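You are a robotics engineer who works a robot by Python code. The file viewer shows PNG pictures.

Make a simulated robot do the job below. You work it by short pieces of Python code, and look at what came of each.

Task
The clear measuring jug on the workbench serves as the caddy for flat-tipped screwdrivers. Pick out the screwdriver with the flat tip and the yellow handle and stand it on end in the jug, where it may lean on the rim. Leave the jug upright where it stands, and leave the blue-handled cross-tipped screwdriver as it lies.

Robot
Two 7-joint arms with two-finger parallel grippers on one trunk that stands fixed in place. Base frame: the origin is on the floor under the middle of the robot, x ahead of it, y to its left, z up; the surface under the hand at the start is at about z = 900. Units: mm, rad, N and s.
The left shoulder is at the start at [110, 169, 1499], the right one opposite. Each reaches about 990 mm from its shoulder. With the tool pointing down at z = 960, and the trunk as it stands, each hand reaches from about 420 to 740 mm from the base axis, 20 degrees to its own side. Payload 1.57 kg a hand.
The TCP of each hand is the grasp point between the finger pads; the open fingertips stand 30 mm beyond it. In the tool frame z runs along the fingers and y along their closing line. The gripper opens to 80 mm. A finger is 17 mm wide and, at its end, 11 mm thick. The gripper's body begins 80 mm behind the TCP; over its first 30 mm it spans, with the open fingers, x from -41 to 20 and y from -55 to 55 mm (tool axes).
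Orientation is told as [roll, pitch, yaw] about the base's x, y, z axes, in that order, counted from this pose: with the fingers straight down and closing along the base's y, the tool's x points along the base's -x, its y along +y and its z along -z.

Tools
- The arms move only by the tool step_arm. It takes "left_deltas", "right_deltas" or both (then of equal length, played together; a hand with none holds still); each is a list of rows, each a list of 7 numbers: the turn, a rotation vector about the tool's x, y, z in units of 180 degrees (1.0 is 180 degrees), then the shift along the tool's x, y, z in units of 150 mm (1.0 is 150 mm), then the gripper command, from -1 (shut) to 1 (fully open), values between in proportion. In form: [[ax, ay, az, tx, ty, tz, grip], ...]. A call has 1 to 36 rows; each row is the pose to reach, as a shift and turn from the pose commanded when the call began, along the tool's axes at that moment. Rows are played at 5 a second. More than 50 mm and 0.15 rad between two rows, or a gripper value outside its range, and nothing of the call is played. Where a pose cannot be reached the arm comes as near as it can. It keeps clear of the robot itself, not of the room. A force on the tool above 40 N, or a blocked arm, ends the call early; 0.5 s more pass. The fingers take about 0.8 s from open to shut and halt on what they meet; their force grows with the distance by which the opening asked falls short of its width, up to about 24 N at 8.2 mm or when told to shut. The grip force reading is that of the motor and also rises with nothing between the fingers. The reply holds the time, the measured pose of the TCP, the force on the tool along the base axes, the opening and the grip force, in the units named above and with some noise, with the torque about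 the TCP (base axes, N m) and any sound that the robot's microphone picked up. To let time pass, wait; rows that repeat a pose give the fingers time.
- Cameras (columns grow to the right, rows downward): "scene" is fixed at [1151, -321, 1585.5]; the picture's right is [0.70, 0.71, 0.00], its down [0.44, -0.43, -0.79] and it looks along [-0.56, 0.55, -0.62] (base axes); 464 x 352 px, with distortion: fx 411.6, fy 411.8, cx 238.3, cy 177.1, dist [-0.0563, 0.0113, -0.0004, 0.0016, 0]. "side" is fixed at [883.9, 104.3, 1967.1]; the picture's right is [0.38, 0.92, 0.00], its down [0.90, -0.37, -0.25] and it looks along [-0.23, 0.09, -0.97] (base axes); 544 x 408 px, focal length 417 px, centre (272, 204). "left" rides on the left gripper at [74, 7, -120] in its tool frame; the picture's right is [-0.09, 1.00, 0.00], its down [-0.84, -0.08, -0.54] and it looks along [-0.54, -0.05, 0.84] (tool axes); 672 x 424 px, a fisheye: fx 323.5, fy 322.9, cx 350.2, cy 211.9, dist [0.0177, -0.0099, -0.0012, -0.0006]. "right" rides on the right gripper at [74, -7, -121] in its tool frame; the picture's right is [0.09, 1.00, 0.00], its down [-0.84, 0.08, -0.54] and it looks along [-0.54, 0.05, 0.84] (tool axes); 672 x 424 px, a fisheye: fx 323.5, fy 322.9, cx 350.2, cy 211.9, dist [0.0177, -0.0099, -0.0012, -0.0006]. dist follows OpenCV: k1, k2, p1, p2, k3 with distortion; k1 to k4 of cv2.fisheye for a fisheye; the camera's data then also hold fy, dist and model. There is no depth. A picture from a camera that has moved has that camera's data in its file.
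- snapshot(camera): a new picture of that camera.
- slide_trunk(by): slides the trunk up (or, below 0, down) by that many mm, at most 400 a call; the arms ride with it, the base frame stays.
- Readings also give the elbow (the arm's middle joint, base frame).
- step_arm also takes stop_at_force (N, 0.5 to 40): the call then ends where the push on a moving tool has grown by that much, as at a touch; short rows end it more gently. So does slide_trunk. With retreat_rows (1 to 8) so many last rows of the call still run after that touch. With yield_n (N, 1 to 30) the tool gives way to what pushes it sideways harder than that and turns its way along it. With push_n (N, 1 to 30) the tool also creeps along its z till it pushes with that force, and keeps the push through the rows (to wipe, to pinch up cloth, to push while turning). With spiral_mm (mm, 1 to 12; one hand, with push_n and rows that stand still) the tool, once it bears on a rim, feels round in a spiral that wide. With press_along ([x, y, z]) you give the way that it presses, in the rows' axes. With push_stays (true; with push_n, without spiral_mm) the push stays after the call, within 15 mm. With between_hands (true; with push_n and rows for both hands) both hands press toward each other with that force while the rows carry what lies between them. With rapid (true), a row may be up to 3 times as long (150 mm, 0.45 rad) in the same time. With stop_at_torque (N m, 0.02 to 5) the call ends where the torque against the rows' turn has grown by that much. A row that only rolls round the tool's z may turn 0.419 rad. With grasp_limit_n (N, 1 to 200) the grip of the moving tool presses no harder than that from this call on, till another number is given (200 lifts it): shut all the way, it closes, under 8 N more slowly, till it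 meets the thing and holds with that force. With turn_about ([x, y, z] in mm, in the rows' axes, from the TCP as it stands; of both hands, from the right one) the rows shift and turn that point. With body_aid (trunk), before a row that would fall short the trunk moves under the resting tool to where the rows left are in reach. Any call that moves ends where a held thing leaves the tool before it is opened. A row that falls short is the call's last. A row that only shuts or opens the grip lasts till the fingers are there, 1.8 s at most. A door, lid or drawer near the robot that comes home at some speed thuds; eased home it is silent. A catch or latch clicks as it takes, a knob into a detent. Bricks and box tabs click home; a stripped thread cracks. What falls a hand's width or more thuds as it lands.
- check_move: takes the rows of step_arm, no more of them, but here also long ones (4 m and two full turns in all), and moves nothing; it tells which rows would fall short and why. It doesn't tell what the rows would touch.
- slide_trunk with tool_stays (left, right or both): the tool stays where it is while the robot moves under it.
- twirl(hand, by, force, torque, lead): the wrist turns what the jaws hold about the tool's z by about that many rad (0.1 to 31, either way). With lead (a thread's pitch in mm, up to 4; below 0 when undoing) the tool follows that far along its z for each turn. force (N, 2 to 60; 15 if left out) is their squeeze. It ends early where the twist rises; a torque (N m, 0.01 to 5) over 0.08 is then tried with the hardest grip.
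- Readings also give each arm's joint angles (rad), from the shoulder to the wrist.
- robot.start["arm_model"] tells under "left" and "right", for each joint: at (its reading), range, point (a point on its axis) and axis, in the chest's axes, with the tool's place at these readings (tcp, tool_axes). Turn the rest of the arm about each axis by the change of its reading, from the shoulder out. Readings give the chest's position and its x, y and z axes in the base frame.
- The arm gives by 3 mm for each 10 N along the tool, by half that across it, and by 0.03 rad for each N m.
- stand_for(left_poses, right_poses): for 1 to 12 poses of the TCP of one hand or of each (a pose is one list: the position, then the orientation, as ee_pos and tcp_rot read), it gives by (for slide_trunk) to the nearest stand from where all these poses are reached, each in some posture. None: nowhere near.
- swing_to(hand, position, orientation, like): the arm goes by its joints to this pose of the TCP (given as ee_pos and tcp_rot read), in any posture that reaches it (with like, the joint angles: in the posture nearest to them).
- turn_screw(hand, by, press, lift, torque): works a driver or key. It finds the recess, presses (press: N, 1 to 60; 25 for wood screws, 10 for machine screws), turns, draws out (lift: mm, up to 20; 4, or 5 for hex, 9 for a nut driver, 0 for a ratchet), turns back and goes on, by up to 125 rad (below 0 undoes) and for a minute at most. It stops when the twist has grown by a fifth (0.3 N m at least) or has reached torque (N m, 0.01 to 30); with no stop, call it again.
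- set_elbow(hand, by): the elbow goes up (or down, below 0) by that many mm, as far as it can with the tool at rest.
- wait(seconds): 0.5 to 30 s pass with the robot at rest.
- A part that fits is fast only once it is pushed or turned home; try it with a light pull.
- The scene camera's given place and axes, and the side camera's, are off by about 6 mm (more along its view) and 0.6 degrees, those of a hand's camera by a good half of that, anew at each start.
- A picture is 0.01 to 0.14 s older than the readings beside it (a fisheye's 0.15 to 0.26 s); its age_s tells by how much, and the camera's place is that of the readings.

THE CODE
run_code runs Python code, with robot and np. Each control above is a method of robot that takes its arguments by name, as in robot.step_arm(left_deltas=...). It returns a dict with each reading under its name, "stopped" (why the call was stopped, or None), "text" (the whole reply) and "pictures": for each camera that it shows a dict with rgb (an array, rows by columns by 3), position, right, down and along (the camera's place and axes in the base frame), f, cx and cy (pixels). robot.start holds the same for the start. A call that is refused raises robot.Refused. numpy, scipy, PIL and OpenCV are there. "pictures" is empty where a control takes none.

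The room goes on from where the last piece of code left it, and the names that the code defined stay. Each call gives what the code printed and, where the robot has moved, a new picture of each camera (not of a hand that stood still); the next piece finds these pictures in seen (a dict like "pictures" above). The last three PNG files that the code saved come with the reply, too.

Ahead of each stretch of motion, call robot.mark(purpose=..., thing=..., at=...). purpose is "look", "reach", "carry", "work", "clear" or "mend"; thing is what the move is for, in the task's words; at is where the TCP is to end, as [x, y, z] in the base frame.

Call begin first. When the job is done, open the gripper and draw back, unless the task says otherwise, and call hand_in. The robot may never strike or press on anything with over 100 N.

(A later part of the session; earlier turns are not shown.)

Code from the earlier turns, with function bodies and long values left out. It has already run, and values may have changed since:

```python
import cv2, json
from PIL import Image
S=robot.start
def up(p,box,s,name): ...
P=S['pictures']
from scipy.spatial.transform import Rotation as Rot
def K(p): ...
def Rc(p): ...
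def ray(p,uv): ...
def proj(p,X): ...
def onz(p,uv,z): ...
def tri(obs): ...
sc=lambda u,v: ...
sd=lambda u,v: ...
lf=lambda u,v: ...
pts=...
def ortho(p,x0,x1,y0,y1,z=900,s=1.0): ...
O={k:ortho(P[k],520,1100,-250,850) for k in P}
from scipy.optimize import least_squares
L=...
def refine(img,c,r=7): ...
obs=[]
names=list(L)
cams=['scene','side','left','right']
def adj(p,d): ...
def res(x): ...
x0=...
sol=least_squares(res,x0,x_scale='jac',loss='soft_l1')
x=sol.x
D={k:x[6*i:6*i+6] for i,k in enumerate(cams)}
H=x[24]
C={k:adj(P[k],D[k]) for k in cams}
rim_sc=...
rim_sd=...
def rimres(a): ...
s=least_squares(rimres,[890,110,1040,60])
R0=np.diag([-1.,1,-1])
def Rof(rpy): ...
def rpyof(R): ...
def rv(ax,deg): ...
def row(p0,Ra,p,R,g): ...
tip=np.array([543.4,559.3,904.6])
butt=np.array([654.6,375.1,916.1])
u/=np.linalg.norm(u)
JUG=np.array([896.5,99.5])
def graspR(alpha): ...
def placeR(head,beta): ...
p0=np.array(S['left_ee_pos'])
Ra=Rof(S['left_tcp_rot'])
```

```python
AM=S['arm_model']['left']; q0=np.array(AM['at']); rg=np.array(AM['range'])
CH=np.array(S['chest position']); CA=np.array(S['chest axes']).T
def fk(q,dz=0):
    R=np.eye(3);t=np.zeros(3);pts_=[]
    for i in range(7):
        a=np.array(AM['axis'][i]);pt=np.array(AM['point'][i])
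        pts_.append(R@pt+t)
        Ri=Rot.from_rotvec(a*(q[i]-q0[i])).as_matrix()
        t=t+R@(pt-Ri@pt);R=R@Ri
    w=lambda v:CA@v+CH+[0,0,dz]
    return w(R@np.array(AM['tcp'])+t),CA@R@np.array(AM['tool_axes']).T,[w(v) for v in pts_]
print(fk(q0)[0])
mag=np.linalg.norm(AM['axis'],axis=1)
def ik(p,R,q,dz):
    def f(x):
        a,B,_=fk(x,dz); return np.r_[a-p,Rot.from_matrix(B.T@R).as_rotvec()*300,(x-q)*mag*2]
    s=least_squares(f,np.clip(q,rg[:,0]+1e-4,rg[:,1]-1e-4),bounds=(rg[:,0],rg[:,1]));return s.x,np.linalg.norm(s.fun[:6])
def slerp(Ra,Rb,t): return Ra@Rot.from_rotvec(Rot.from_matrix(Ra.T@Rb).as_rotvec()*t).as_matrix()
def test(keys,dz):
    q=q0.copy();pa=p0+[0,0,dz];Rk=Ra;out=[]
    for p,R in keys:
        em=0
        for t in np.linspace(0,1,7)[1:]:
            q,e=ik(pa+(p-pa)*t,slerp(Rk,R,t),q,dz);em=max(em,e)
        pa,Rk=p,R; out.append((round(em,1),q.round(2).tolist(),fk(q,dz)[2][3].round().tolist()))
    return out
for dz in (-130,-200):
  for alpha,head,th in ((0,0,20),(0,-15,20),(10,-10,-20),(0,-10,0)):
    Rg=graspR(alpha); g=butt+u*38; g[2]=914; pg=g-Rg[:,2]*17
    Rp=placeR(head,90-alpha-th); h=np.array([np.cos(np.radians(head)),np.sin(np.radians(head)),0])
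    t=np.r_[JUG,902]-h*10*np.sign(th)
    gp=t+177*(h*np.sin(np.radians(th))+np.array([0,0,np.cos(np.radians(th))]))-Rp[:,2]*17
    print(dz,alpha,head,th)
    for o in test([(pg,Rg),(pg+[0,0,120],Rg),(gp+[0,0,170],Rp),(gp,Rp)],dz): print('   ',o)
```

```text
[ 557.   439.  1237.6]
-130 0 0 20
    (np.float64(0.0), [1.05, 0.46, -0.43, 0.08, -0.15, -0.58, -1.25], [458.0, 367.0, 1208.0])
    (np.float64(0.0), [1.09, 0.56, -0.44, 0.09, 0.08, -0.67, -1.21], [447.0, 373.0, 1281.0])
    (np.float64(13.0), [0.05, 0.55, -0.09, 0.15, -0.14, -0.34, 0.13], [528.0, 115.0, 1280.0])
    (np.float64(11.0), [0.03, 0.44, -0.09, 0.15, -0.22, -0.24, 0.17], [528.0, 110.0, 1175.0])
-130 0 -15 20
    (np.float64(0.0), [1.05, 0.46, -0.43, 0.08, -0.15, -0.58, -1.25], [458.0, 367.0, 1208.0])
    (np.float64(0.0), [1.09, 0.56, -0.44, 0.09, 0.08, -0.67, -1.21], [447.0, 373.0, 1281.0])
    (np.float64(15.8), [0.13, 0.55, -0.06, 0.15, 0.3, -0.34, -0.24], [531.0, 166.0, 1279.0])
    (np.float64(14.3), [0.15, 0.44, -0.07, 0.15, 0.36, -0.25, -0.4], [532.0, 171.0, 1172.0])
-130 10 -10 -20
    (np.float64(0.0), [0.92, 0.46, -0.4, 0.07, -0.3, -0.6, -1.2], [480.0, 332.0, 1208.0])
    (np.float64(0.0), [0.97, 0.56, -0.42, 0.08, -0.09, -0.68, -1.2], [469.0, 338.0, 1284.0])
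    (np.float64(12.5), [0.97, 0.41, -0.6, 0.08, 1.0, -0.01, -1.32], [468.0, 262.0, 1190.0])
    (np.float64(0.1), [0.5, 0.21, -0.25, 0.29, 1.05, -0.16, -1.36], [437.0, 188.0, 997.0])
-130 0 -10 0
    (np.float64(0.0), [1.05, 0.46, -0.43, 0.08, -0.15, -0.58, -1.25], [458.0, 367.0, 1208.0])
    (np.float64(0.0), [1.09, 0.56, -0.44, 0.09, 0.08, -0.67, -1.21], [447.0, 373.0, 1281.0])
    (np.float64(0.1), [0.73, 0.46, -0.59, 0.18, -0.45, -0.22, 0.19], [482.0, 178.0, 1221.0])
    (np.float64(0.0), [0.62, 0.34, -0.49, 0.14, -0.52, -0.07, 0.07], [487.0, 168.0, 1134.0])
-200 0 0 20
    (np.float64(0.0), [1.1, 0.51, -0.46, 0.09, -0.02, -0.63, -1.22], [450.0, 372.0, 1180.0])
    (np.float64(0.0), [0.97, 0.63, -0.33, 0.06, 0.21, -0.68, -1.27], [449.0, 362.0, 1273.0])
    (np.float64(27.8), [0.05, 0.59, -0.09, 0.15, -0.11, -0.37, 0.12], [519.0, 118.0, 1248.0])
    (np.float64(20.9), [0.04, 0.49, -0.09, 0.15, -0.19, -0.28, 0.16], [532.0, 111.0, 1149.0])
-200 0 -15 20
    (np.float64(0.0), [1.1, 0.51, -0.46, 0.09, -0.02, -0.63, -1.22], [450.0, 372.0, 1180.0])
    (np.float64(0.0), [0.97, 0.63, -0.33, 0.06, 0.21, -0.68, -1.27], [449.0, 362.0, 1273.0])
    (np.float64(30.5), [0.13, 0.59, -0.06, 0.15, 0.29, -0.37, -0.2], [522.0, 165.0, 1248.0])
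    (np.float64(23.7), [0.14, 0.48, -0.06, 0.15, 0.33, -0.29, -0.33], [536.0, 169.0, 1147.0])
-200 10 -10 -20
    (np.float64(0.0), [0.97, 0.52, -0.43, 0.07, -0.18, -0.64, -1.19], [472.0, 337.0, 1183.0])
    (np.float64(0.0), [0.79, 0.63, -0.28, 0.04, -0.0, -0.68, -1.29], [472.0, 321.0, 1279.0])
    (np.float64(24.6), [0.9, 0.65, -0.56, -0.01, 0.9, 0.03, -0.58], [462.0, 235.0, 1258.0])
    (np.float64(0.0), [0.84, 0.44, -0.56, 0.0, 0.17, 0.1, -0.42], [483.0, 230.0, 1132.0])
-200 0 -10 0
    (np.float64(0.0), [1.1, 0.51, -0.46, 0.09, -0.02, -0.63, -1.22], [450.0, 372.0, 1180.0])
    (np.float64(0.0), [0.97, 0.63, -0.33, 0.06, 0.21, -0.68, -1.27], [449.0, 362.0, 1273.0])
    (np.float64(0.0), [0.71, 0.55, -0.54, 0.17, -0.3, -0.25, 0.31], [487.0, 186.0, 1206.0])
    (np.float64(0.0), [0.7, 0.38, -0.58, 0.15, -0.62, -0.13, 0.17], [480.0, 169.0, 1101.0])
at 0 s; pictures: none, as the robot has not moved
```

```python
def place(alpha,head,th,lam):
    a=np.array([np.sin(np.radians(th))*np.cos(np.radians(lam)),np.sin(np.radians(th))*np.sin(np.radians(lam)),np.cos(np.radians(th))])
    d=-a; n=np.array([np.cos(np.radians(head)),np.sin(np.radians(head)),0]); n[2]=-(n@d)/d[2]; n/=np.linalg.norm(n)
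    R=np.c_[d,np.cross(n,d),n]@rv([0,1,0],alpha)
    t=np.r_[JUG-10*np.array([np.cos(np.radians(lam)),np.sin(np.radians(lam))]),902]
    return t+177*a-R[:,2]*17,R
for dz in (-100,-150,-200):
  for alpha,head,th,lam in ((0,-20,20,-110),(15,-20,20,-110)):
    Rg=graspR(alpha); g=butt+u*38; g[2]=914; pg=g-Rg[:,2]*17
    gp,Rp=place(alpha,head,th,lam)
    keys=[(pg-Rg[:,2]*90,Rg),(pg,Rg),(pg+[0,0,60],Rg),((pg+gp)/2+[0,0,150],slerp(Rg,Rp,.5)),(gp+[0,0,165],Rp),(gp,Rp),(gp-Rp[:,2]*90+[0,0,40],Rp)]
    r=robot.check_move(left_deltas=[row(p0,Ra,p-[0,0,dz],R,0) for p,R in keys])
    print(dz,alpha,gp,np.degrees(rpyof(Rp)),r['text'])
    for o in test(keys,dz): print('    ',o)
```

```text
-100 0 [ 863.2   57.8 1068.3] [  90.  -70. -110.] every row is in reach
     (np.float64(0.0), [1.1, 0.51, -0.46, 0.08, -0.04, -0.63, -1.22], [451.0, 371.0, 1274.0])
     (np.float64(0.0), [1.01, 0.43, -0.41, 0.08, -0.2, -0.57, -1.28], [462.0, 364.0, 1216.0])
     (np.float64(0.0), [1.08, 0.48, -0.45, 0.08, -0.1, -0.61, -1.24], [454.0, 369.0, 1256.0])
     (np.float64(0.1), [1.26, 0.58, -0.63, 0.09, 0.46, -0.41, -0.81], [425.0, 337.0, 1317.0])
     (np.float64(0.0), [0.72, 0.53, -0.5, 0.05, 0.33, -0.07, -0.67], [495.0, 211.0, 1288.0])
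     (np.float64(0.8), [0.27, 0.29, -0.1, 0.23, 1.04, -0.18, -1.47], [479.0, 191.0, 1067.0])
     (np.float64(0.1), [1.2, 0.11, -0.63, 0.07, 0.91, -0.13, -2.47], [404.0, 245.0, 1097.0])
-100 15 [ 863.3   56.2 1072.5] [ 54.6 -65.2 -71.9] every row is in reach
     (np.float64(0.0), [0.81, 0.5, -0.38, 0.08, -0.29, -0.65, -1.17], [495.0, 302.0, 1269.0])
     (np.float64(0.0), [0.79, 0.43, -0.34, 0.08, -0.41, -0.59, -1.21], [495.0, 309.0, 1211.0])
     (np.float64(0.0), [0.87, 0.48, -0.4, 0.07, -0.33, -0.62, -1.18], [488.0, 317.0, 1256.0])
     (np.float64(0.0), [1.08, 0.55, -0.6, 0.16, 0.12, -0.56, -0.65], [454.0, 294.0, 1302.0])
     (np.float64(0.1), [0.72, 0.52, -0.6, 0.13, -0.3, -0.27, -0.11], [480.0, 171.0, 1284.0])
     (np.float64(0.0), [0.62, 0.37, -0.53, 0.11, -0.57, -0.14, -0.2], [485.0, 153.0, 1186.0])
     (np.float64(0.1), [0.51, 0.18, -0.63, 0.48, -0.35, -0.47, -1.23], [414.0, 56.0, 1121.0])
-150 0 [ 863.2   57.8 1068.3] [  90.  -70. -110.] every row is in reach
     (np.float64(0.0), [1.1, 0.55, -0.45, 0.1, 0.06, -0.66, -1.21], [447.0, 373.0, 1253.0])
     (np.float64(0.0), [1.07, 0.47, -0.45, 0.08, -0.12, -0.6, -1.24], [455.0, 369.0, 1199.0])
     (np.float64(0.0), [1.1, 0.52, -0.46, 0.09, -0.0, -0.64, -1.22], [449.0, 372.0, 1236.0])
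     (np.float64(0.0), [1.23, 0.55, -0.62, 0.19, 0.36, -0.53, -0.7], [431.0, 337.0, 1250.0])
     (np.float64(0.1), [0.77, 0.54, -0.58, 0.11, -0.09, -0.15, -0.23], [481.0, 196.0, 1244.0])
     (np.float64(0.0), [0.59, 0.43, -0.48, 0.04, -0.4, 0.01, -0.19], [502.0, 173.0, 1166.0])
     (np.float64(0.0), [0.85, 0.57, -0.63, -0.11, 0.14, 0.14, -0.34], [467.0, 201.0, 1261.0])
-150 15 [ 863.3   56.2 1072.5] [ 54.6 -65.2 -71.9] every row is in reach
     (np.float64(0.0), [0.82, 0.54, -0.38, 0.08, -0.21, -0.68, -1.18], [491.0, 303.0, 1252.0])
     (np.float64(0.0), [0.86, 0.48, -0.39, 0.07, -0.34, -0.61, -1.18], [489.0, 316.0, 1200.0])
     (np.float64(0.0), [0.9, 0.53, -0.41, 0.07, -0.24, -0.65, -1.18], [483.0, 319.0, 1240.0])
     (np.float64(0.0), [1.02, 0.61, -0.53, 0.16, 0.3, -0.58, -0.62], [458.0, 299.0, 1289.0])
     (np.float64(0.0), [0.68, 0.53, -0.56, 0.19, -0.2, -0.34, -0.21], [488.0, 171.0, 1238.0])
     (np.float64(0.0), [0.68, 0.37, -0.59, 0.15, -0.47, -0.21, -0.35], [478.0, 158.0, 1147.0])
     (np.float64(0.1), [0.47, 0.24, -0.63, 0.49, -0.44, -0.51, -1.11], [428.0, 54.0, 1094.0])
-200 0 [ 863.2   57.8 1068.3] [  90.  -70. -110.] every row is in reach
     (np.float64(0.0), [1.05, 0.6, -0.39, 0.08, 0.17, -0.68, -1.22], [447.0, 370.0, 1243.0])
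     (np.float64(0.0), [1.08, 0.53, -0.44, 0.06, 0.02, -0.61, -1.22], [452.0, 371.0, 1191.0])
     (np.float64(0.0), [1.07, 0.58, -0.42, 0.07, 0.13, -0.66, -1.22], [448.0, 371.0, 1227.0])
     (np.float64(0.0), [1.17, 0.63, -0.53, 0.15, 0.62, -0.52, -0.67], [431.0, 343.0, 1255.0])
     (np.float64(0.0), [0.75, 0.54, -0.56, 0.17, -0.02, -0.23, -0.28], [485.0, 198.0, 1198.0])
     (np.float64(0.1), [0.75, 0.37, -0.52, 0.15, 0.26, -0.13, -0.98], [487.0, 208.0, 1086.0])
     (np.float64(23.4), [1.09, 0.31, -0.63, 0.02, 1.48, -0.08, -2.44], [446.0, 277.0, 1076.0])
-200 15 [ 863.3   56.2 1072.5] [ 54.6 -65.2 -71.9] every row is in reach
     (np.float64(0.0), [0.72, 0.6, -0.29, 0.05, -0.14, -0.68, -1.23], [493.0, 294.0, 1248.0])
     (np.float64(0.0), [0.81, 0.54, -0.35, 0.03, -0.21, -0.61, -1.19], [491.0, 314.0, 1203.0])
     (np.float64(0.0), [0.81, 0.59, -0.33, 0.03, -0.13, -0.65, -1.22], [485.0, 311.0, 1240.0])
     (np.float64(0.0), [0.93, 0.65, -0.44, 0.16, 0.42, -0.61, -0.62], [461.0, 297.0, 1274.0])
     (np.float64(0.0), [0.62, 0.58, -0.48, 0.19, -0.06, -0.37, -0.19], [494.0, 173.0, 1223.0])
     (np.float64(0.0), [0.71, 0.42, -0.61, 0.16, -0.44, -0.25, -0.27], [477.0, 162.0, 1127.0])
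     (np.float64(0.1), [0.47, 0.3, -0.63, 0.49, -0.51, -0.55, -1.0], [443.0, 60.0, 1070.0])
at 0 s; pictures: scene, side
```

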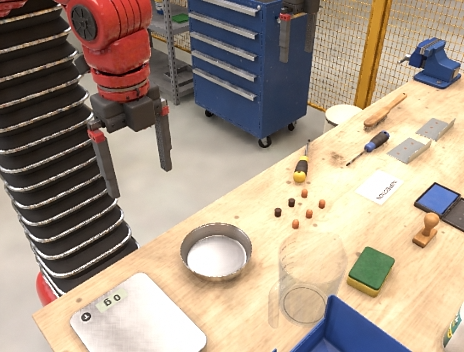

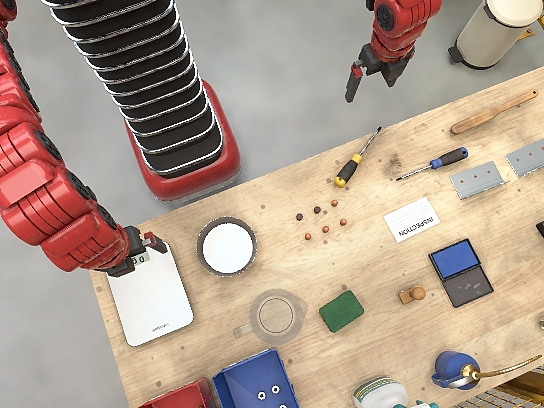

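```python
for dz in (0,-50):
  for alpha,head,th,lam in ((15,-20,20,-110),(20,-20,20,-110)):
    Rg=graspR(alpha); g=butt+u*38; g[2]=914; pg=g-Rg[:,2]*20
    gp,Rp=place(alpha,head,th,lam)
    keys=[(pg-Rg[:,2]*90,Rg),(pg,Rg),(pg+[0,0,60],Rg),((pg+gp)/2+[0,0,150],slerp(Rg,Rp,.5)),(gp+[0,0,165],Rp),(gp,Rp),(gp-Rp[:,2]*60+[0,0,60],Rp)]
    r=robot.check_move(left_deltas=[row(p0,Ra,p-[0,0,dz],R,0) for p,R in keys])
    print(dz,alpha,r['text'])
    for o in test(keys,dz): print('    ',o)
```

```text
0 15 every row is in reach
     (np.float64(0.0), [0.66, 0.42, -0.28, 0.1, -0.4, -0.6, -1.22], [506.0, 287.0, 1297.0])
     (np.float64(11.5), [0.47, 0.35, -0.1, 0.14, -0.35, -0.56, -1.35], [495.0, 278.0, 1223.0])
     (np.float64(8.3), [0.52, 0.35, -0.16, 0.22, -0.44, -0.66, -1.45], [495.0, 273.0, 1223.0])
     (np.float64(0.0), [0.82, 0.32, -0.59, 0.34, -0.53, -0.65, -1.12], [468.0, 202.0, 1268.0])
     (np.float64(0.0), [0.47, 0.31, -0.45, 0.33, -0.2, -0.36, -0.73], [478.0, 119.0, 1234.0])
     (np.float64(0.2), [0.23, 0.29, -0.14, 0.21, 0.44, -0.17, -1.0], [483.0, 158.0, 1174.0])
     (np.float64(0.0), [0.35, 0.19, -0.34, 0.44, 0.03, -0.4, -0.95], [426.0, 100.0, 1136.0])
0 20 left hand would fall short: row 2, 4, 5 (row 2: the arm can't take that pose from this posture; short by 31.0 mm and 0.0 rad; another posture of the arm reaches the last pose; with body_aid the robot looks for a place from which the rows are in reach)
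     (np.float64(1.1), [0.41, 0.41, -0.13, 0.14, -0.43, -0.63, -1.3], [518.0, 248.0, 1273.0])
     (np.float64(17.6), [0.44, 0.35, -0.11, 0.14, -0.44, -0.56, -1.31], [498.0, 261.0, 1221.0])
     (np.float64(14.4), [0.44, 0.39, -0.11, 0.14, -0.43, -0.61, -1.34], [510.0, 265.0, 1255.0])
     (np.float64(0.1), [0.78, 0.34, -0.56, 0.32, -0.54, -0.66, -1.05], [476.0, 198.0, 1276.0])
     (np.float64(0.0), [0.43, 0.33, -0.45, 0.33, -0.29, -0.39, -0.63], [484.0, 110.0, 1246.0])
     (np.float64(0.0), [0.28, 0.29, -0.24, 0.23, 0.03, -0.21, -0.72], [480.0, 135.0, 1182.0])
     (np.float64(0.0), [0.46, 0.19, -0.5, 0.41, -0.25, -0.4, -1.03], [426.0, 80.0, 1179.0])
-50 15 every row is in reach
     (np.float64(0.0), [0.77, 0.46, -0.35, 0.08, -0.36, -0.62, -1.18], [500.0, 297.0, 1287.0])
     (np.float64(0.0), [0.62, 0.39, -0.22, 0.11, -0.42, -0.58, -1.29], [501.0, 293.0, 1216.0])
     (np.float64(0.0), [0.81, 0.45, -0.35, 0.07, -0.4, -0.6, -1.2], [494.0, 310.0, 1272.0])
     (np.float64(0.0), [1.1, 0.53, -0.63, 0.12, 0.05, -0.5, -0.67], [451.0, 292.0, 1340.0])
     (np.float64(0.0), [0.71, 0.48, -0.6, 0.1, -0.45, -0.21, -0.04], [480.0, 165.0, 1315.0])
     (np.float64(0.0), [0.49, 0.36, -0.44, 0.08, -0.61, -0.09, -0.11], [495.0, 141.0, 1214.0])
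     (np.float64(0.4), [0.62, 0.17, -0.63, 0.39, -0.29, -0.37, -1.2], [420.0, 88.0, 1166.0])
-50 20 every row is in reach
     (np.float64(0.0), [0.62, 0.45, -0.29, 0.09, -0.44, -0.63, -1.19], [514.0, 268.0, 1275.0])
     (np.float64(2.7), [0.44, 0.38, -0.11, 0.14, -0.43, -0.6, -1.34], [508.0, 264.0, 1199.0])
     (np.float64(0.1), [0.69, 0.38, -0.32, 0.18, -0.64, -0.68, -1.37], [499.0, 271.0, 1215.0])
     (np.float64(0.0), [0.9, 0.41, -0.61, 0.27, -0.39, -0.66, -0.87], [472.0, 233.0, 1273.0])
     (np.float64(0.0), [0.49, 0.38, -0.5, 0.31, -0.35, -0.41, -0.54], [488.0, 120.0, 1236.0])
     (np.float64(0.0), [0.41, 0.29, -0.37, 0.27, -0.17, -0.27, -0.7], [475.0, 126.0, 1151.0])
     (np.float64(0.0), [0.56, 0.2, -0.63, 0.39, -0.45, -0.4, -1.04], [427.0, 77.0, 1179.0])
at 0 s; pictures: scene, side
```

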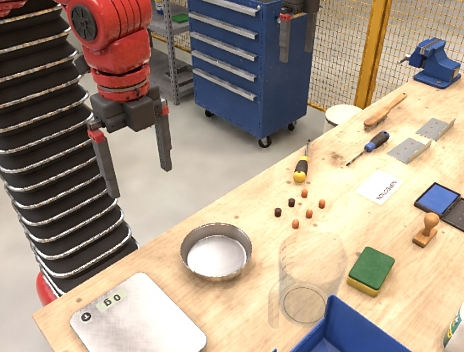

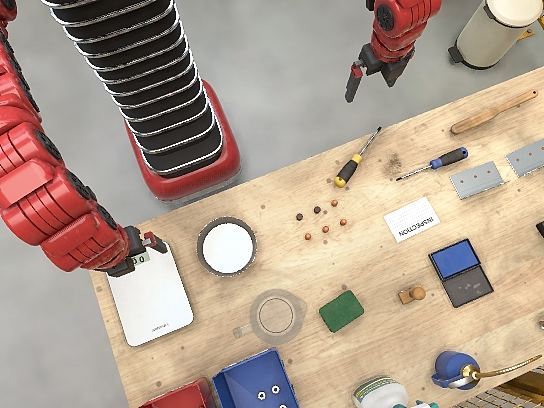

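```python
def state(r): return np.array(r['left_ee_pos']),Rof(r['left_tcp_rot'])
def ease(n):
    t=np.arange(1,n+1)/n; return .35*t+.65*(1-np.cos(np.pi*t))/2
def chk(rows):
    a=np.vstack([np.zeros(7),rows]); dp=np.linalg.norm(np.diff(a[:,3:6],axis=0),axis=1)*150
    Rs=Rot.from_rotvec(a[:,:3]*np.pi); dr=(Rs[:-1].inv()*Rs[1:]).magnitude()
    return round(dp.max(),1),round(dr.max(),3)
ALPHA=15
Rg=graspR(ALPHA); g=butt+u*38; g[2]=914; pg=g-Rg[:,2]*19
pre=pg-Rg[:,2]*70
robot.mark(purpose='reach',thing='yellow-handled flat-tipped screwdriver',at=pg.tolist())
r=robot.slide_trunk(by=-100); print(r['text'])
pa,Rk=state(r)
rows=[row(pa,Rk,pa+(pre-pa)*t,slerp(Rk,Rg,t),1-.5*t) for t in ease(11)]
print(chk(rows)); c=robot.check_move(left_deltas=rows); print(c['text'])
if 'every row' in c['text']:
    r=robot.step_arm(left_deltas=rows); print(r['text']); print(pre,rpyof(Rg).round(3).tolist())
    cmd=(pre,Rg)
```

```text
time: 1.9
left_ee_pos: [560.2, 439.1, 1134.7]
left_tcp_rot: [-0.002, 0.003, 0.0]
left_contact_force: [0.0, 0.1, 0.6]
left_torque: [0.02, -0.02, 0.0]
left_gripper_width: 79.8
left_finger_force: 0.1
left_joint angles: [1.506, 0.646, -0.592, 0.098, 0.393, -0.691, -0.154]
left_elbow: [370.6, 407.8, 1351.4]
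right_ee_pos: [707.0, -93.9, 1135.2]
right_tcp_rot: [-0.003, 0.004, -0.003]
right_contact_force: [-0.4, 0.6, 0.6]
right_torque: [0.0, 0.03, 0.02]
right_gripper_width: 79.9
right_finger_force: 0.0
right_joint angles: [0.173, 0.654, -0.195, -0.003, 0.152, -0.639, 0.243]
right_elbow: [514.2, -139.7, 1381.3]
trunk travel left (down, up): [-713.0, 177.0]
chest position: [4.6, 2.1, 1315.0]
chest axes: [[1.0, 0.0, -0.003], [0.0, 1.0, -0.001], [0.003, 0.001, 1.0]]
(np.float64(20.9), np.float64(0.131))
every row is in reach
time: 6.2
left_ee_pos: [646.4, 387.3, 1001.2]
left_tcp_rot: [0.003, 0.262, -1.028]
left_contact_force: [-0.6, 0.1, 0.2]
left_torque: [0.0, 0.03, -0.02]
left_gripper_width: 59.9
left_finger_force: 0.0
left_joint angles: [0.833, 0.607, -0.391, -0.038, -0.059, -0.569, -1.11]
left_elbow: [486.6, 309.0, 1289.4]
right_ee_pos: [708.2, -91.9, 1135.1]
right_tcp_rot: [-0.001, 0.004, -0.003]
right_contact_force: [0.2, 0.0, -0.3]
right_torque: [0.01, -0.01, -0.08]
right_gripper_width: 79.9
right_finger_force: 0.0
right_joint angles: [0.115, 0.656, -0.157, 0.003, 0.127, -0.653, 0.223]
right_elbow: [512.1, -133.0, 1371.1]
left joints allow a turn about the tool's z of: [1.745, -4.014]
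trunk travel left (down, up): [-700.0, 190.0]
chest position: [5.4, 0.5, 1301.0]
chest axes: [[1.0, 0.0, -0.0037], [0.0, 1.0, -0.0007], [0.0037, 0.0007, 1.0]]
[ 646.9  387.9 1000. ] [0.0, 0.262, -1.028]
at 6 s; pictures: scene, right, left, side
```

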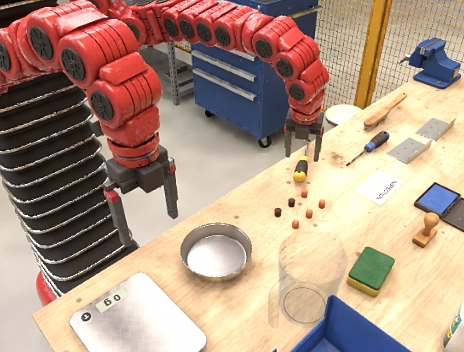

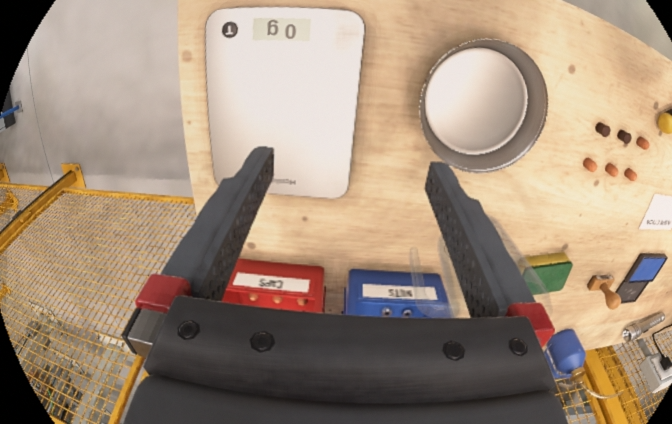

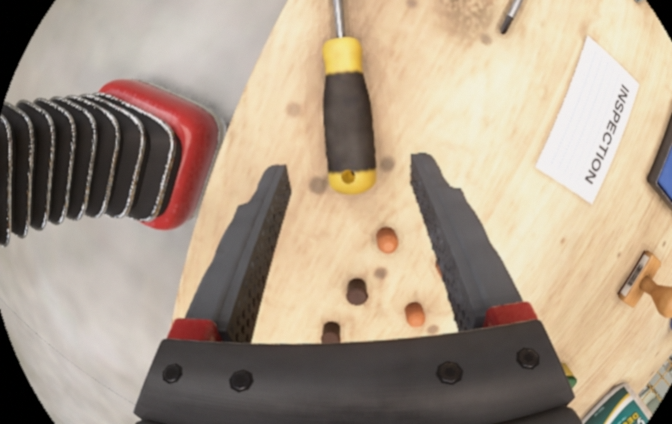

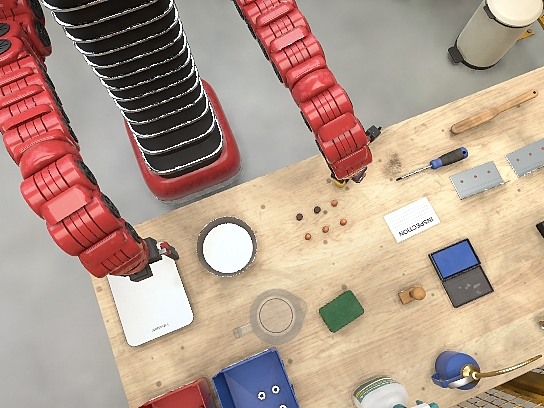

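```python
P2=seen; 
LL={'s2':(318,185),'s3':(293,108),'s7':(486,39),'s4':(380,273),'c1':(537,166),'c2':(593,203),'c3':(639,87)}
obs2=list(obs)
for n,c in LL.items():
    c2=refine(P2['left']['rgb'],c,r=10 if n in('s2','s3') else 8) if n[0]=='s' else np.array(c,float)
    print(n,c,c2); obs2.append((n,'left2',c2))
def adjc(p,d):  # offset in the camera's own axes
    R=Rc(p); return adj(p,np.r_[R@d[:3],R@d[3:]])
def cams_(x):
    Cc={k:adj(P[k],x[6*i:6*i+6]) for i,k in enumerate(cams)}
    Cc['left']=adj(adjc(P['left'],x[12:18]),x[-12:-6]); Cc['left2']=adj(adjc(P2['left'],x[12:18]),x[-6:]); return Cc
def res2(x):
    Cc=cams_(x); h=x[24]; pt=x[25:-12].reshape(-1,2); r_=[]
    for n,k,uv in obs2: r_+=list((proj(Cc[k],[*pt[names.index(n)],h])[0]-uv)/(0.4 if k!='left2' else .7))
    for i,k in enumerate(cams):
        s=1 if i<2 else .55
        r_+=list(x[6*i:6*i+3]/(4.5*s))+list(x[6*i+3:6*i+6]/(np.radians(.45)*s))
    for e in (x[-12:-6],x[-6:]): r_+=list(e[:3]/.5)+list(e[3:]/.002)
    r_.append((h-900)/5); return np.array(r_)
x1=np.r_[x,np.zeros(12)]; x1[12:18]=0
sol2=least_squares(res2,x1,x_scale='jac',loss='soft_l1'); x2=sol2.x; C2=cams_(x2); H=x2[24]; DL=x2[12:18]
print('h',H,np.sqrt(np.diag(np.linalg.inv(sol2.jac.T@sol2.jac)))[24],'rms',np.sqrt(np.mean(sol2.fun[:2*len(obs2)]**2)),DL[:3],np.degrees(DL[3:]))
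for k in ('ytip','yneck','ybutt'):
    v=pts[k];print(k,*tri([(C2['scene'],v[0]),(C2['side'],v[1]),(C2['left'],v[2])]))
print('neck',tri([(C2['left2'],(340.5,38)),(C2['left'],lf(354,266)),(C2['side'],sd(560,181))]))
for l,r_ in (((323,55),(362,55)),((324,80),(364,80)),((323,115),(372,115)),((325,140),(375,140)),((327,170),(376,170))):
    a=onz(C2['left2'],l,H+16);b=onz(C2['left2'],r_,H+16);m=(a+b)/2
    print(m,np.linalg.norm(a-b).round(1),'along',((m-butt)@u).round(1),'across',((m-butt)@Rg[:,1]).round(1))
print('butt',onz(C2['left2'],(351,194),H+16))
s=least_squares(lambda a:[np.linalg.norm(onz(C2['scene'],(255+u_/9-.5,215+v/9-.5),a[2])[:2]-a[:2])-a[3] for u_,v in rim_sc]+[np.linalg.norm(onz(C2['side'],(225+u_/10-.5,275+v/10-.5),a[2])[:2]-a[:2])-a[3] for u_,v in rim_sd],[890,110,1040,60]);print('rim',s.x)
up(P2['left'],(260,0,460,220),5,'a.png')
```

```text
s2 (318, 185) [321.2 183.7]
s3 (293, 108) [294.9 109.1]
s7 (486, 39) [484.7  38.1]
s4 (380, 273) [380.2 273. ]
c1 (537, 166) [537. 166.]
c2 (593, 203) [593. 203.]
c3 (639, 87) [639.  87.]
h 898.7793566282311 2.8420367818170784 rms 9.724390665073393 [-1.4  1.3  4.7] [-0.   0.3 -0. ]
ytip [547.8 556.7 905.2] [0.3, 0.7, 0.4]
yneck [603.3 463.9 915.7] [1.6, 0.4, 1.8]
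ybutt [658.3 373.  916.8] [0.6, 1.2, 0.7]
neck (array([602.3, 462.9, 915.9]), [1.1, 0.5, 1.6])
[607.7 452.4 914.8] 25.4 along 90.5 across -0.2
[616.  437.7 914.8] 26.1 along 73.5 across -0.7
[628.3 417.7 914.8] 32.3 along 50.1 across -0.5
[637.2 403.4 914.8] 33.3 along 33.2 across -0.3
[647.1 385.5 914.8] 33.2 along 12.7 across -1.0
butt [654.3 370.1 914.8]
rim [ 899.2   98.3 1040.8   58.5]
at 6 s; pictures: a.png
```

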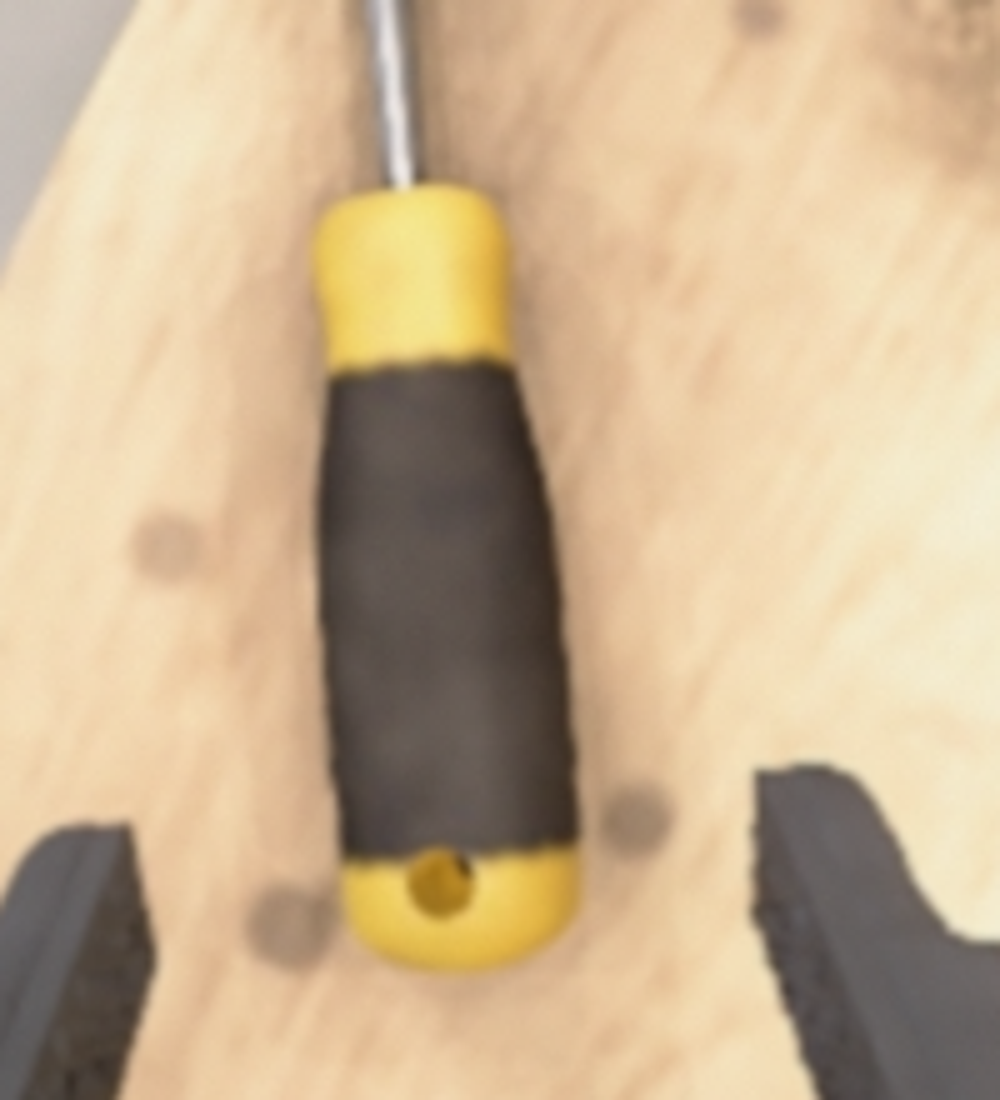

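```python
obs2=list(obs)+[(n,'left2',np.array(c,float)) for n,c in {'s2':(260+291/5-.5,927/5-.5),'s3':(260+169/5-.5,549/5-.5),'s7':(260+757/5-.5,13/5-.5),'s4':(380.2,273),'c1':(537,166),'c2':(593,203),'c3':(639,87)}.items()]
sol2=least_squares(res2,x1,x_scale='jac',loss='soft_l1'); x2=sol2.x; C2=cams_(x2); H=x2[24]; DL=x2[12:18]
print('h',H,'res',sol2.fun[2*len(obs):2*len(obs2)],DL[:3],np.degrees(DL[3:]))
for k in ('ytip','yneck','ybutt'):
    v=pts[k];print(k,*tri([(C2['scene'],v[0]),(C2['side'],v[1]),(C2['left'],v[2])]))
for l,r_ in (((322.5,50),(362,50)),((324.5,80),(364,80)),((323,115),(372,115)),((325,140),(374,140)),((327.5,170),(375.5,170))):
    a=onz(C2['left2'],l,H+16);b=onz(C2['left2'],r_,H+16);m=(a+b)/2
    print(m,np.linalg.norm(a-b).round(1),'along',((m-butt)@u).round(1),'across',((m-butt)@Rg[:,1]).round(1))
print('butt',onz(C2['left2'],(351,194),H+16))
s=least_squares(lambda a:[np.linalg.norm(onz(C2['scene'],(255+u_/9-.5,215+v/9-.5),a[2])[:2]-a[:2])-a[3] for u_,v in rim_sc]+[np.linalg.norm(onz(C2['side'],(225+u_/10-.5,275+v/10-.5),a[2])[:2]-a[:2])-a[3] for u_,v in rim_sd],[890,110,1040,60]);print('rim',s.x)
pa,Rk=state(r)
for sgn in (-1,1): print('fingertip predicted',proj(C2['left2'],pa+Rk@[8.5,30*sgn,30]),proj(P2['left'],pa+Rk@[8.5,30*sgn,30]))
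print('seen',(260+130/5-.5,826/5-.5),(260+756/5-.5,772/5-.5))
```

```text
h 900.5092932900997 res [ 1.3 -0.   0.3  0.1  0.2  0.1 -0.4  0.5 -4.4 -0.4 -1.4  0.6  0.8 -3.3] [-0.4  0.7  4.3] [-0.   0.3  0. ]
ytip [546.9 556.4 907.3] [0.2, 0.6, 0.5]
yneck [602.2 464.  917.5] [1.5, 0.3, 1.7]
ybutt [657.1 373.4 918.4] [0.6, 1.1, 0.6]
[607.  456.1 916.5] 25.5 along 94.0 across 1.1
[617.  438.5 916.5] 25.5 along 73.7 across 0.5
[629.  418.6 916.5] 32.0 along 50.5 across 0.5
[637.4 404.2 916.5] 32.4 along 33.8 across 0.3
[647.5 386.6 916.5] 32.3 along 13.5 across -0.1
butt [654.6 371.3 916.5]
rim [ 897.9   99.1 1042.3   58.4]
fingertip predicted [[285.6 163.1]] [[287.9 165.9]]
fingertip predicted [[407.1 152.6]] [[406.1 155.7]]
seen (285.5, 164.7) (410.7, 153.9)
at 6 s; pictures: none, as the robot has not moved
```

```python
g=butt+u*34+Rg[:,1]*0.3; g[2]=916.5; pg=g-Rg[:,2]*18.5
print(pg,'fingertip',pg+Rg[:,2]*30)
robot.mark(purpose='reach',thing='yellow-handled flat-tipped screwdriver',at=pg.tolist())
pa,Rk=state(r)
ts=[.15,.42,.68,.86,.96,1.]
rows=[row(pa,Rk,pa+(pg-pa)*t,slerp(Rk,Rg,t),.5) for t in ts]+[row(pa,Rk,pg,Rg,-1)]
print(chk(rows)); c=robot.check_move(left_deltas=rows); print(c['text'])
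if 'every row' in c['text']:
    r=robot.step_arm(left_deltas=rows); print(r['text'])
```

```text
[639.8 400.3 934.4] fingertip [635.7 406.9 905.4]
(np.float64(18.5), np.float64(0.001))
every row is in reach
time: 8.7
left_ee_pos: [641.9, 399.7, 935.3]
left_tcp_rot: [0.003, 0.263, -1.028]
left_contact_force: [0.7, 0.5, 1.6]
left_torque: [0.01, -0.02, -0.03]
left_gripper_width: 32.6
left_finger_force: 24.0
left_joint angles: [0.824, 0.541, -0.368, -0.03, -0.204, -0.534, -1.112]
left_elbow: [483.0, 316.6, 1238.3]
right_ee_pos: [708.1, -91.9, 1134.9]
right_tcp_rot: [-0.003, 0.004, -0.003]
right_contact_force: [-0.6, -0.1, 0.3]
right_torque: [0.04, -0.03, 0.0]
right_gripper_width: 79.9
right_finger_force: 0.1
right_joint angles: [0.152, 0.649, -0.182, 0.007, 0.14, -0.651, 0.239]
right_elbow: [515.8, -141.6, 1374.1]
left joints allow a turn about the tool's z of: [1.745, -4.363]
trunk travel left (down, up): [-700.0, 190.0]
chest position: [4.4, 0.1, 1309.3]
chest axes: [[1.0, -0.0001, -0.0036], [0.0001, 1.0, -0.0006], [0.0036, 0.0006, 1.0]]
at 9 s; pictures: scene, left, side
```

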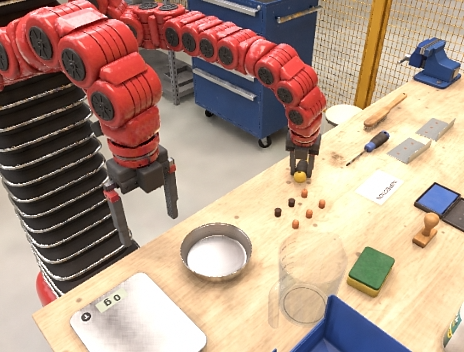

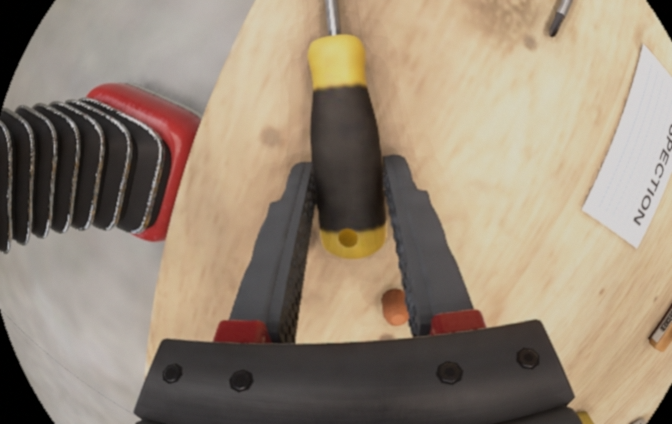

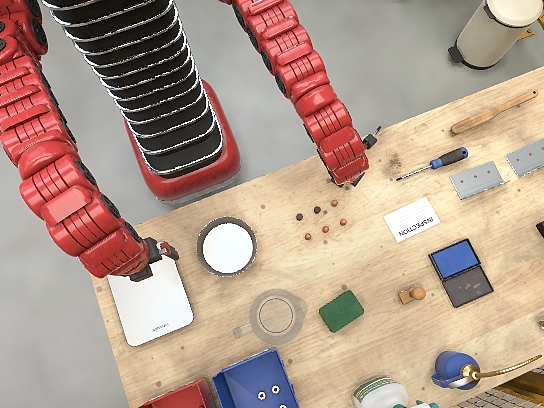

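```python
pa,Rk=state(r); Pg=seen; rgrasp=r
tipw=np.array([545.5,557.0,906.5]); gw=g+[1.5,0,0]
T=Rk.T@(tipw-pa); G=Rk.T@(gw-pa); T[1]=0; G[1]=0
dT=(T-G)/np.linalg.norm(T-G); print('tip in tool',T,'grip',G,dT*100)
JUG=np.array([897.5,99.2]); FLOOR=903.5; RIM=1042
def place2(head,th,lam,e,T,dT):
    l=np.array([np.cos(np.radians(lam)),np.sin(np.radians(lam)),0])
    d=-(l*np.sin(np.radians(th))+[0,0,np.cos(np.radians(th))])
    n=np.array([np.cos(np.radians(head)),np.sin(np.radians(head)),0]); n[2]=-(n@d)/d[2]; n/=np.linalg.norm(n)
    nT=np.array([0,0,1.])-dT*dT[2]; nT/=np.linalg.norm(nT)
    R=np.c_[d,np.cross(n,d),n]@np.c_[dT,np.cross(nT,dT),nT].T
    t=np.r_[JUG,FLOOR]-e*l
    return t-R@T,R
gp,Rp=place2(-20,20,-110,13,T,dT); hov=gp+[0,0,168]
print(gp,hov,np.degrees(rpyof(Rp)))
B=[pa,pa+[0,0,170],hov+[-110,150,25],hov]
def bez(t): return (1-t)**3*B[0]+3*t*(1-t)**2*B[1]+3*t*t*(1-t)*B[2]+t**3*B[3]
def sm(t,a,b): s=np.clip((t-a)/(b-a),0,1); return .5*s+.5*(1-np.cos(np.pi*s))/2
N=21; tt=np.arange(1,N+1)/N; tt=.2*tt+.8*(1-np.cos(np.pi*tt))/2
path=[(bez(t),slerp(Rk,Rp,sm(i/N,.17,1.))) for i,t in enumerate(tt,1)]
for p,R in path: print(p,'tip',p+R@T,'tip-jug',np.linalg.norm((p+R@T)[:2]-JUG).round())
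rows=[row(pa,Rk,p,R,-1) for p,R in path]
print(chk(rows)); c=robot.check_move(left_deltas=rows+[row(pa,Rk,gp,Rp,-1)]); print(c['text'])
```

```text
tip in tool [170.7   0.   75.8] grip [ 0.5  0.  19.6] [95.   0.  31.3]
[ 862.9   58.  1078.1] [ 862.9   58.  1246.1] [ 49.3 -63.2 -66. ]
[642.  399.6 942.4] tip [546.9 557.7 913.6] tip-jug 577.0
[642.3 398.9 954.1] tip [547.2 557.  925.3] tip-jug 576.0
[643.4 397.1 970. ] tip [548.3 555.2 941.2] tip-jug 574.0
[645.6 393.3 989.8] tip [550.5 550.8 957.8] tip-jug 570.0
[ 649.4  386.9 1013.1] tip [554.5 542.4 972.3] tip-jug 560.0
[ 655.3  377.  1039. ] tip [561.1 529.8 987.7] tip-jug 546.0
[ 663.5  363.2 1066.9] tip [ 571.1  512.6 1003.4] tip-jug 527.0
[ 674.1  345.4 1095.5] tip [ 584.8  490.3 1018.8] tip-jug 501.0
[ 687.3  323.8 1124. ] tip [ 602.6  463.2 1033.2] tip-jug 468.0
[ 702.7  298.7 1151.1] tip [ 624.3  431.6 1046. ] tip-jug 430.0
[ 720.   271.  1175.9] tip [ 649.7  396.5 1056.9] tip-jug 387.0
[ 738.5  241.6 1197.4] tip [ 678.   359.1 1065.5] tip-jug 340.0
[ 757.7  211.8 1215.2] tip [ 708.4  320.6 1071.7] tip-jug 291.0
[ 776.8  182.5 1228.9] tip [ 739.8  282.5 1075.6] tip-jug 242.0
[ 795.2  154.8 1238.6] tip [ 771.1  246.  1077.5] tip-jug 194.0
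[ 812.3  129.6 1244.7] tip [ 801.   212.5 1077.8] tip-jug 149.0
[ 827.5  107.6 1247.8] tip [ 828.7  182.7 1076.8] tip-jug 108.0
[ 840.4   89.2 1248.6] tip [ 853.2  157.4 1075.3] tip-jug 73.0
[ 850.7   74.7 1248.1] tip [ 873.9  137.  1073.6] tip-jug 45.0
[ 858.2   64.3 1247. ] tip [ 890.2  121.6 1072.2] tip-jug 24.0
[ 862.9   58.  1246.1] tip [ 901.9  111.4 1071.5] tip-jug 13.0
(np.float64(41.0), np.float64(0.114))
every row is in reach
at 9 s; pictures: scene, side
```

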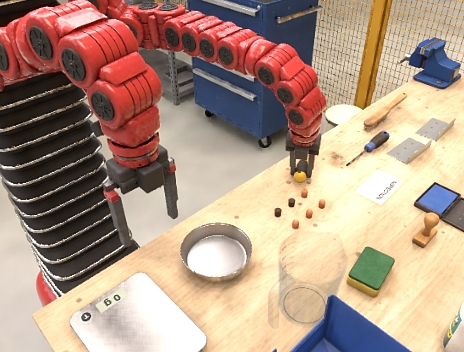

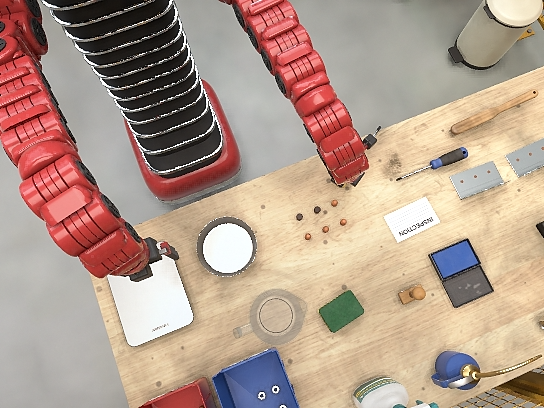

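```python
robot.mark(purpose='carry',thing='yellow-handled flat-tipped screwdriver',at=gp.tolist())
r=robot.step_arm(left_deltas=rows); print(r['text'])
```

```text
time: 13.8
left_ee_pos: [862.4, 61.3, 1246.6]
left_tcp_rot: [0.846, -1.102, -1.139]
left_contact_force: [0.5, 0.1, -0.7]
left_torque: [-0.04, 0.0, -0.01]
left_gripper_width: 32.4
left_finger_force: 24.0
left_joint angles: [0.567, 0.408, -0.527, 0.236, -0.346, -0.342, -0.408]
left_elbow: [466.9, 144.6, 1217.1]
right_ee_pos: [708.2, -92.3, 1134.9]
right_tcp_rot: [-0.001, 0.004, -0.003]
right_contact_force: [-0.5, 0.4, -1.4]
right_torque: [0.03, -0.01, 0.01]
right_gripper_width: 79.9
right_finger_force: 0.1
right_joint angles: [0.141, 0.649, -0.173, 0.009, 0.134, -0.654, 0.236]
right_elbow: [514.9, -138.4, 1371.3]
left joints allow a turn about the tool's z of: [2.793, -3.491]
trunk travel left (down, up): [-709.0, 181.0]
chest position: [4.8, 0.9, 1307.1]
chest axes: [[1.0, 0.0, -0.0038], [0.0, 1.0, -0.0001], [0.0038, 0.0001, 1.0]]
at 14 s; pictures: scene, left, side
```

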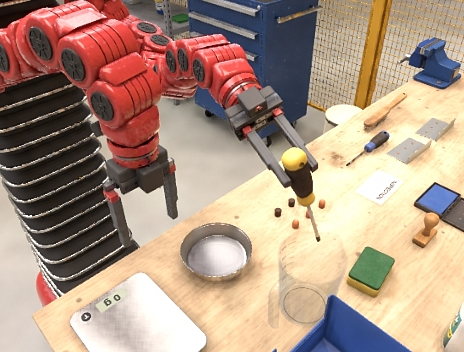

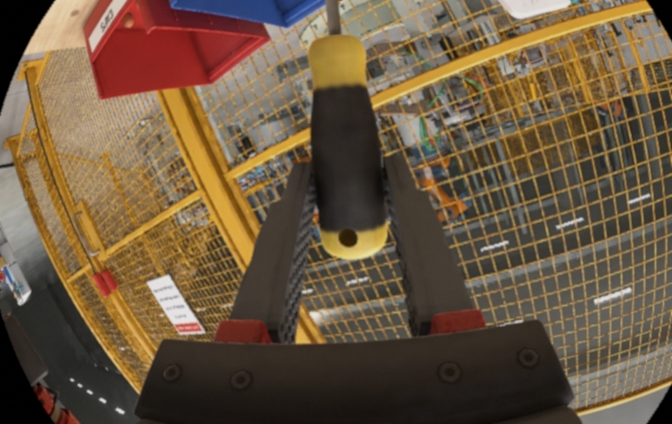

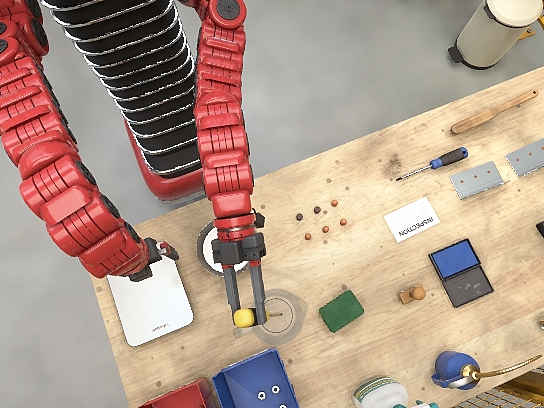

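```python
from PIL import ImageDraw
pa,Rk=state(r); P3=seen
def fixed(p,k): return adj(p,x2[6*cams.index(k):6*cams.index(k)+6])
def overlay(p,box,s,marks,curves,name):
    im=Image.fromarray(p['rgb']).crop(box); im=im.resize((im.width*s,im.height*s),Image.BICUBIC); d=ImageDraw.Draw(im)
    f=lambda X:(proj(p,X)-box[:2]+.5)*s
    for X in marks:
        a,b=f(X)[0]; d.ellipse([a-3,b-3,a+3,b+3],fill='cyan')
    for cv in curves:
        for a,b in f(cv): d.ellipse([a-1.5,b-1.5,a+1.5,b+1.5],fill='magenta')
    im.save(name)
ang=np.linspace(0,2*np.pi,36,endpoint=False)
circ=lambda rr,z:np.c_[JUG[0]+rr*np.cos(ang),JUG[1]+rr*np.sin(ang),np.full(36,z)]
mk=[pa+Rk@(T-dT*s_) for s_ in (0,110,216)]
print(mk)
overlay(fixed(P3['scene'],'scene'),(255,135,365,335),6,mk,[circ(58.4,RIM),circ(41.5,900.5)],'a.png')
overlay(fixed(P3['side'],'side'),(220,275,325,360),10,mk,[circ(58.4,RIM)],'b.png')
```

```text
[array([ 900.4,  114.4, 1071.7]), array([ 888.2,   79.2, 1175.2]), array([ 876.4,   45.4, 1274.9])]
at 14 s; pictures: a.png, b.png
```

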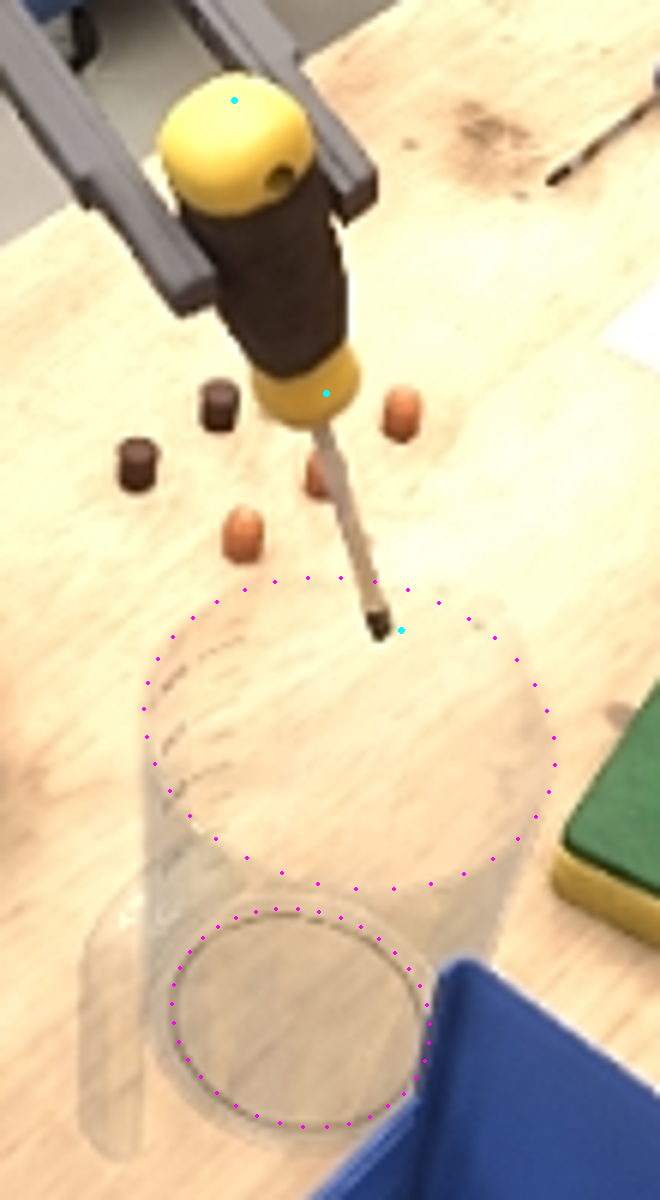

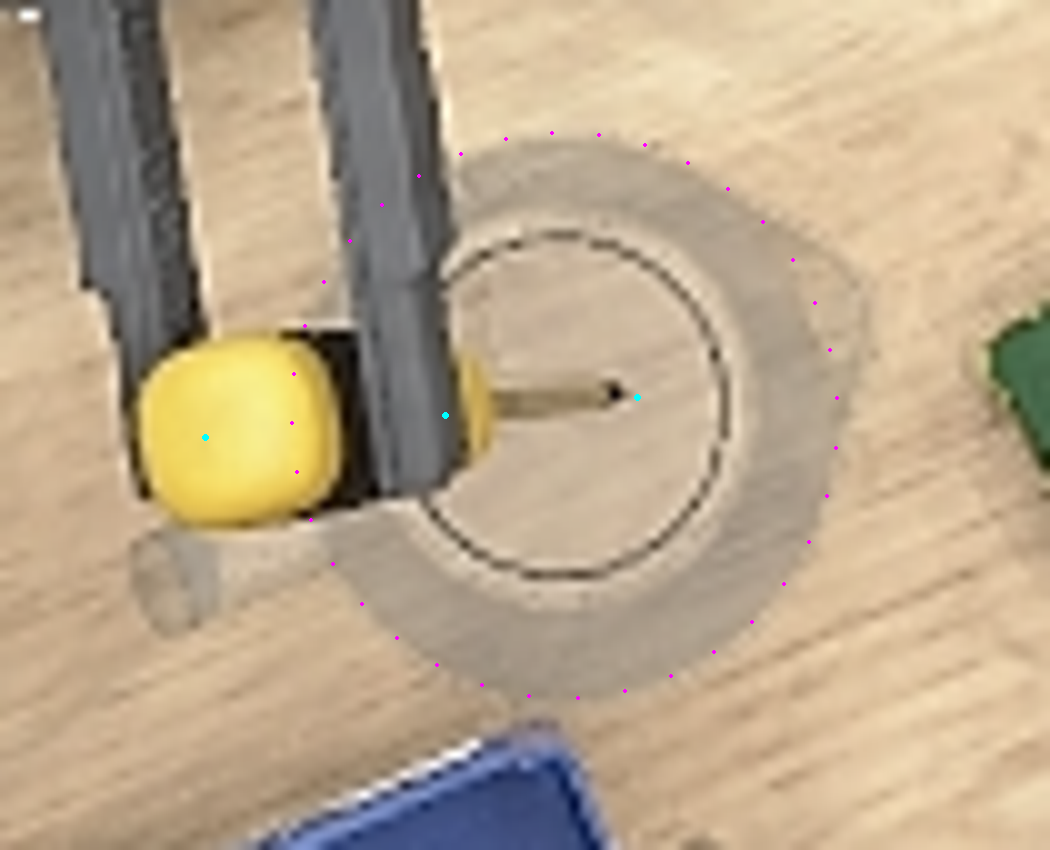

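```python
Cs,Cd=fixed(P3['scene'],'scene'),fixed(P3['side'],'side')
fs=lambda a,b:(255+a/6-.5,135+b/6-.5); fd=lambda a,b:(220+a/10-.5,275+b/10-.5)
tp,e1=tri([(Cs,fs(381,637)),(Cd,fd(618,391))]); bt,e2=tri([(Cs,fs(238,146)),(Cd,fd(240,430))])
print(tp,e1,bt,e2,np.linalg.norm(bt-tp))
ax=(bt-tp)/np.linalg.norm(bt-tp); print('lean',np.degrees(np.arccos(ax[2])),np.degrees(np.arctan2(ax[1],ax[0])))
drop=tp[2]-FLOOR; t2=tp-[0,0,drop]
cr=t2+ax*(RIM-FLOOR)/ax[2]; print('drop',drop,'tip off',t2[:2]-JUG,'axis at rim',cr[:2]-JUG,np.linalg.norm(cr[:2]-JUG),'s',(RIM-FLOOR)/ax[2])
print('gap',57-np.linalg.norm(cr[:2]-JUG)-15.6/ax[2])
```

```text
[ 897.2  110.7 1069.2] [0.6, 0.6] [ 876.6   49.4 1260.5] [0.8, 0.8] 201.9479225381796
lean 18.693326600631842 -108.62255838718413
drop 165.71295457530687 tip off [-0.3 11.5] axis at rim [-15.2 -32.9] 36.24439104062361 s 146.21308932470203
gap 4.286842219554355
at 14 s; pictures: none, as the robot has not moved
```

```python
s_=robot.snapshot(camera='side'); print(s_['text']); print(s_.keys())
print(P3['left']['position'], r['pictures'].get('left',{}).get('position'))
```

```text
taken
dict_keys(['stopped', 'text', 'taken', 'pictures'])
[ 738.6  125.1 1218.4] None
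at 14 s; pictures: none, as the robot has not moved
```

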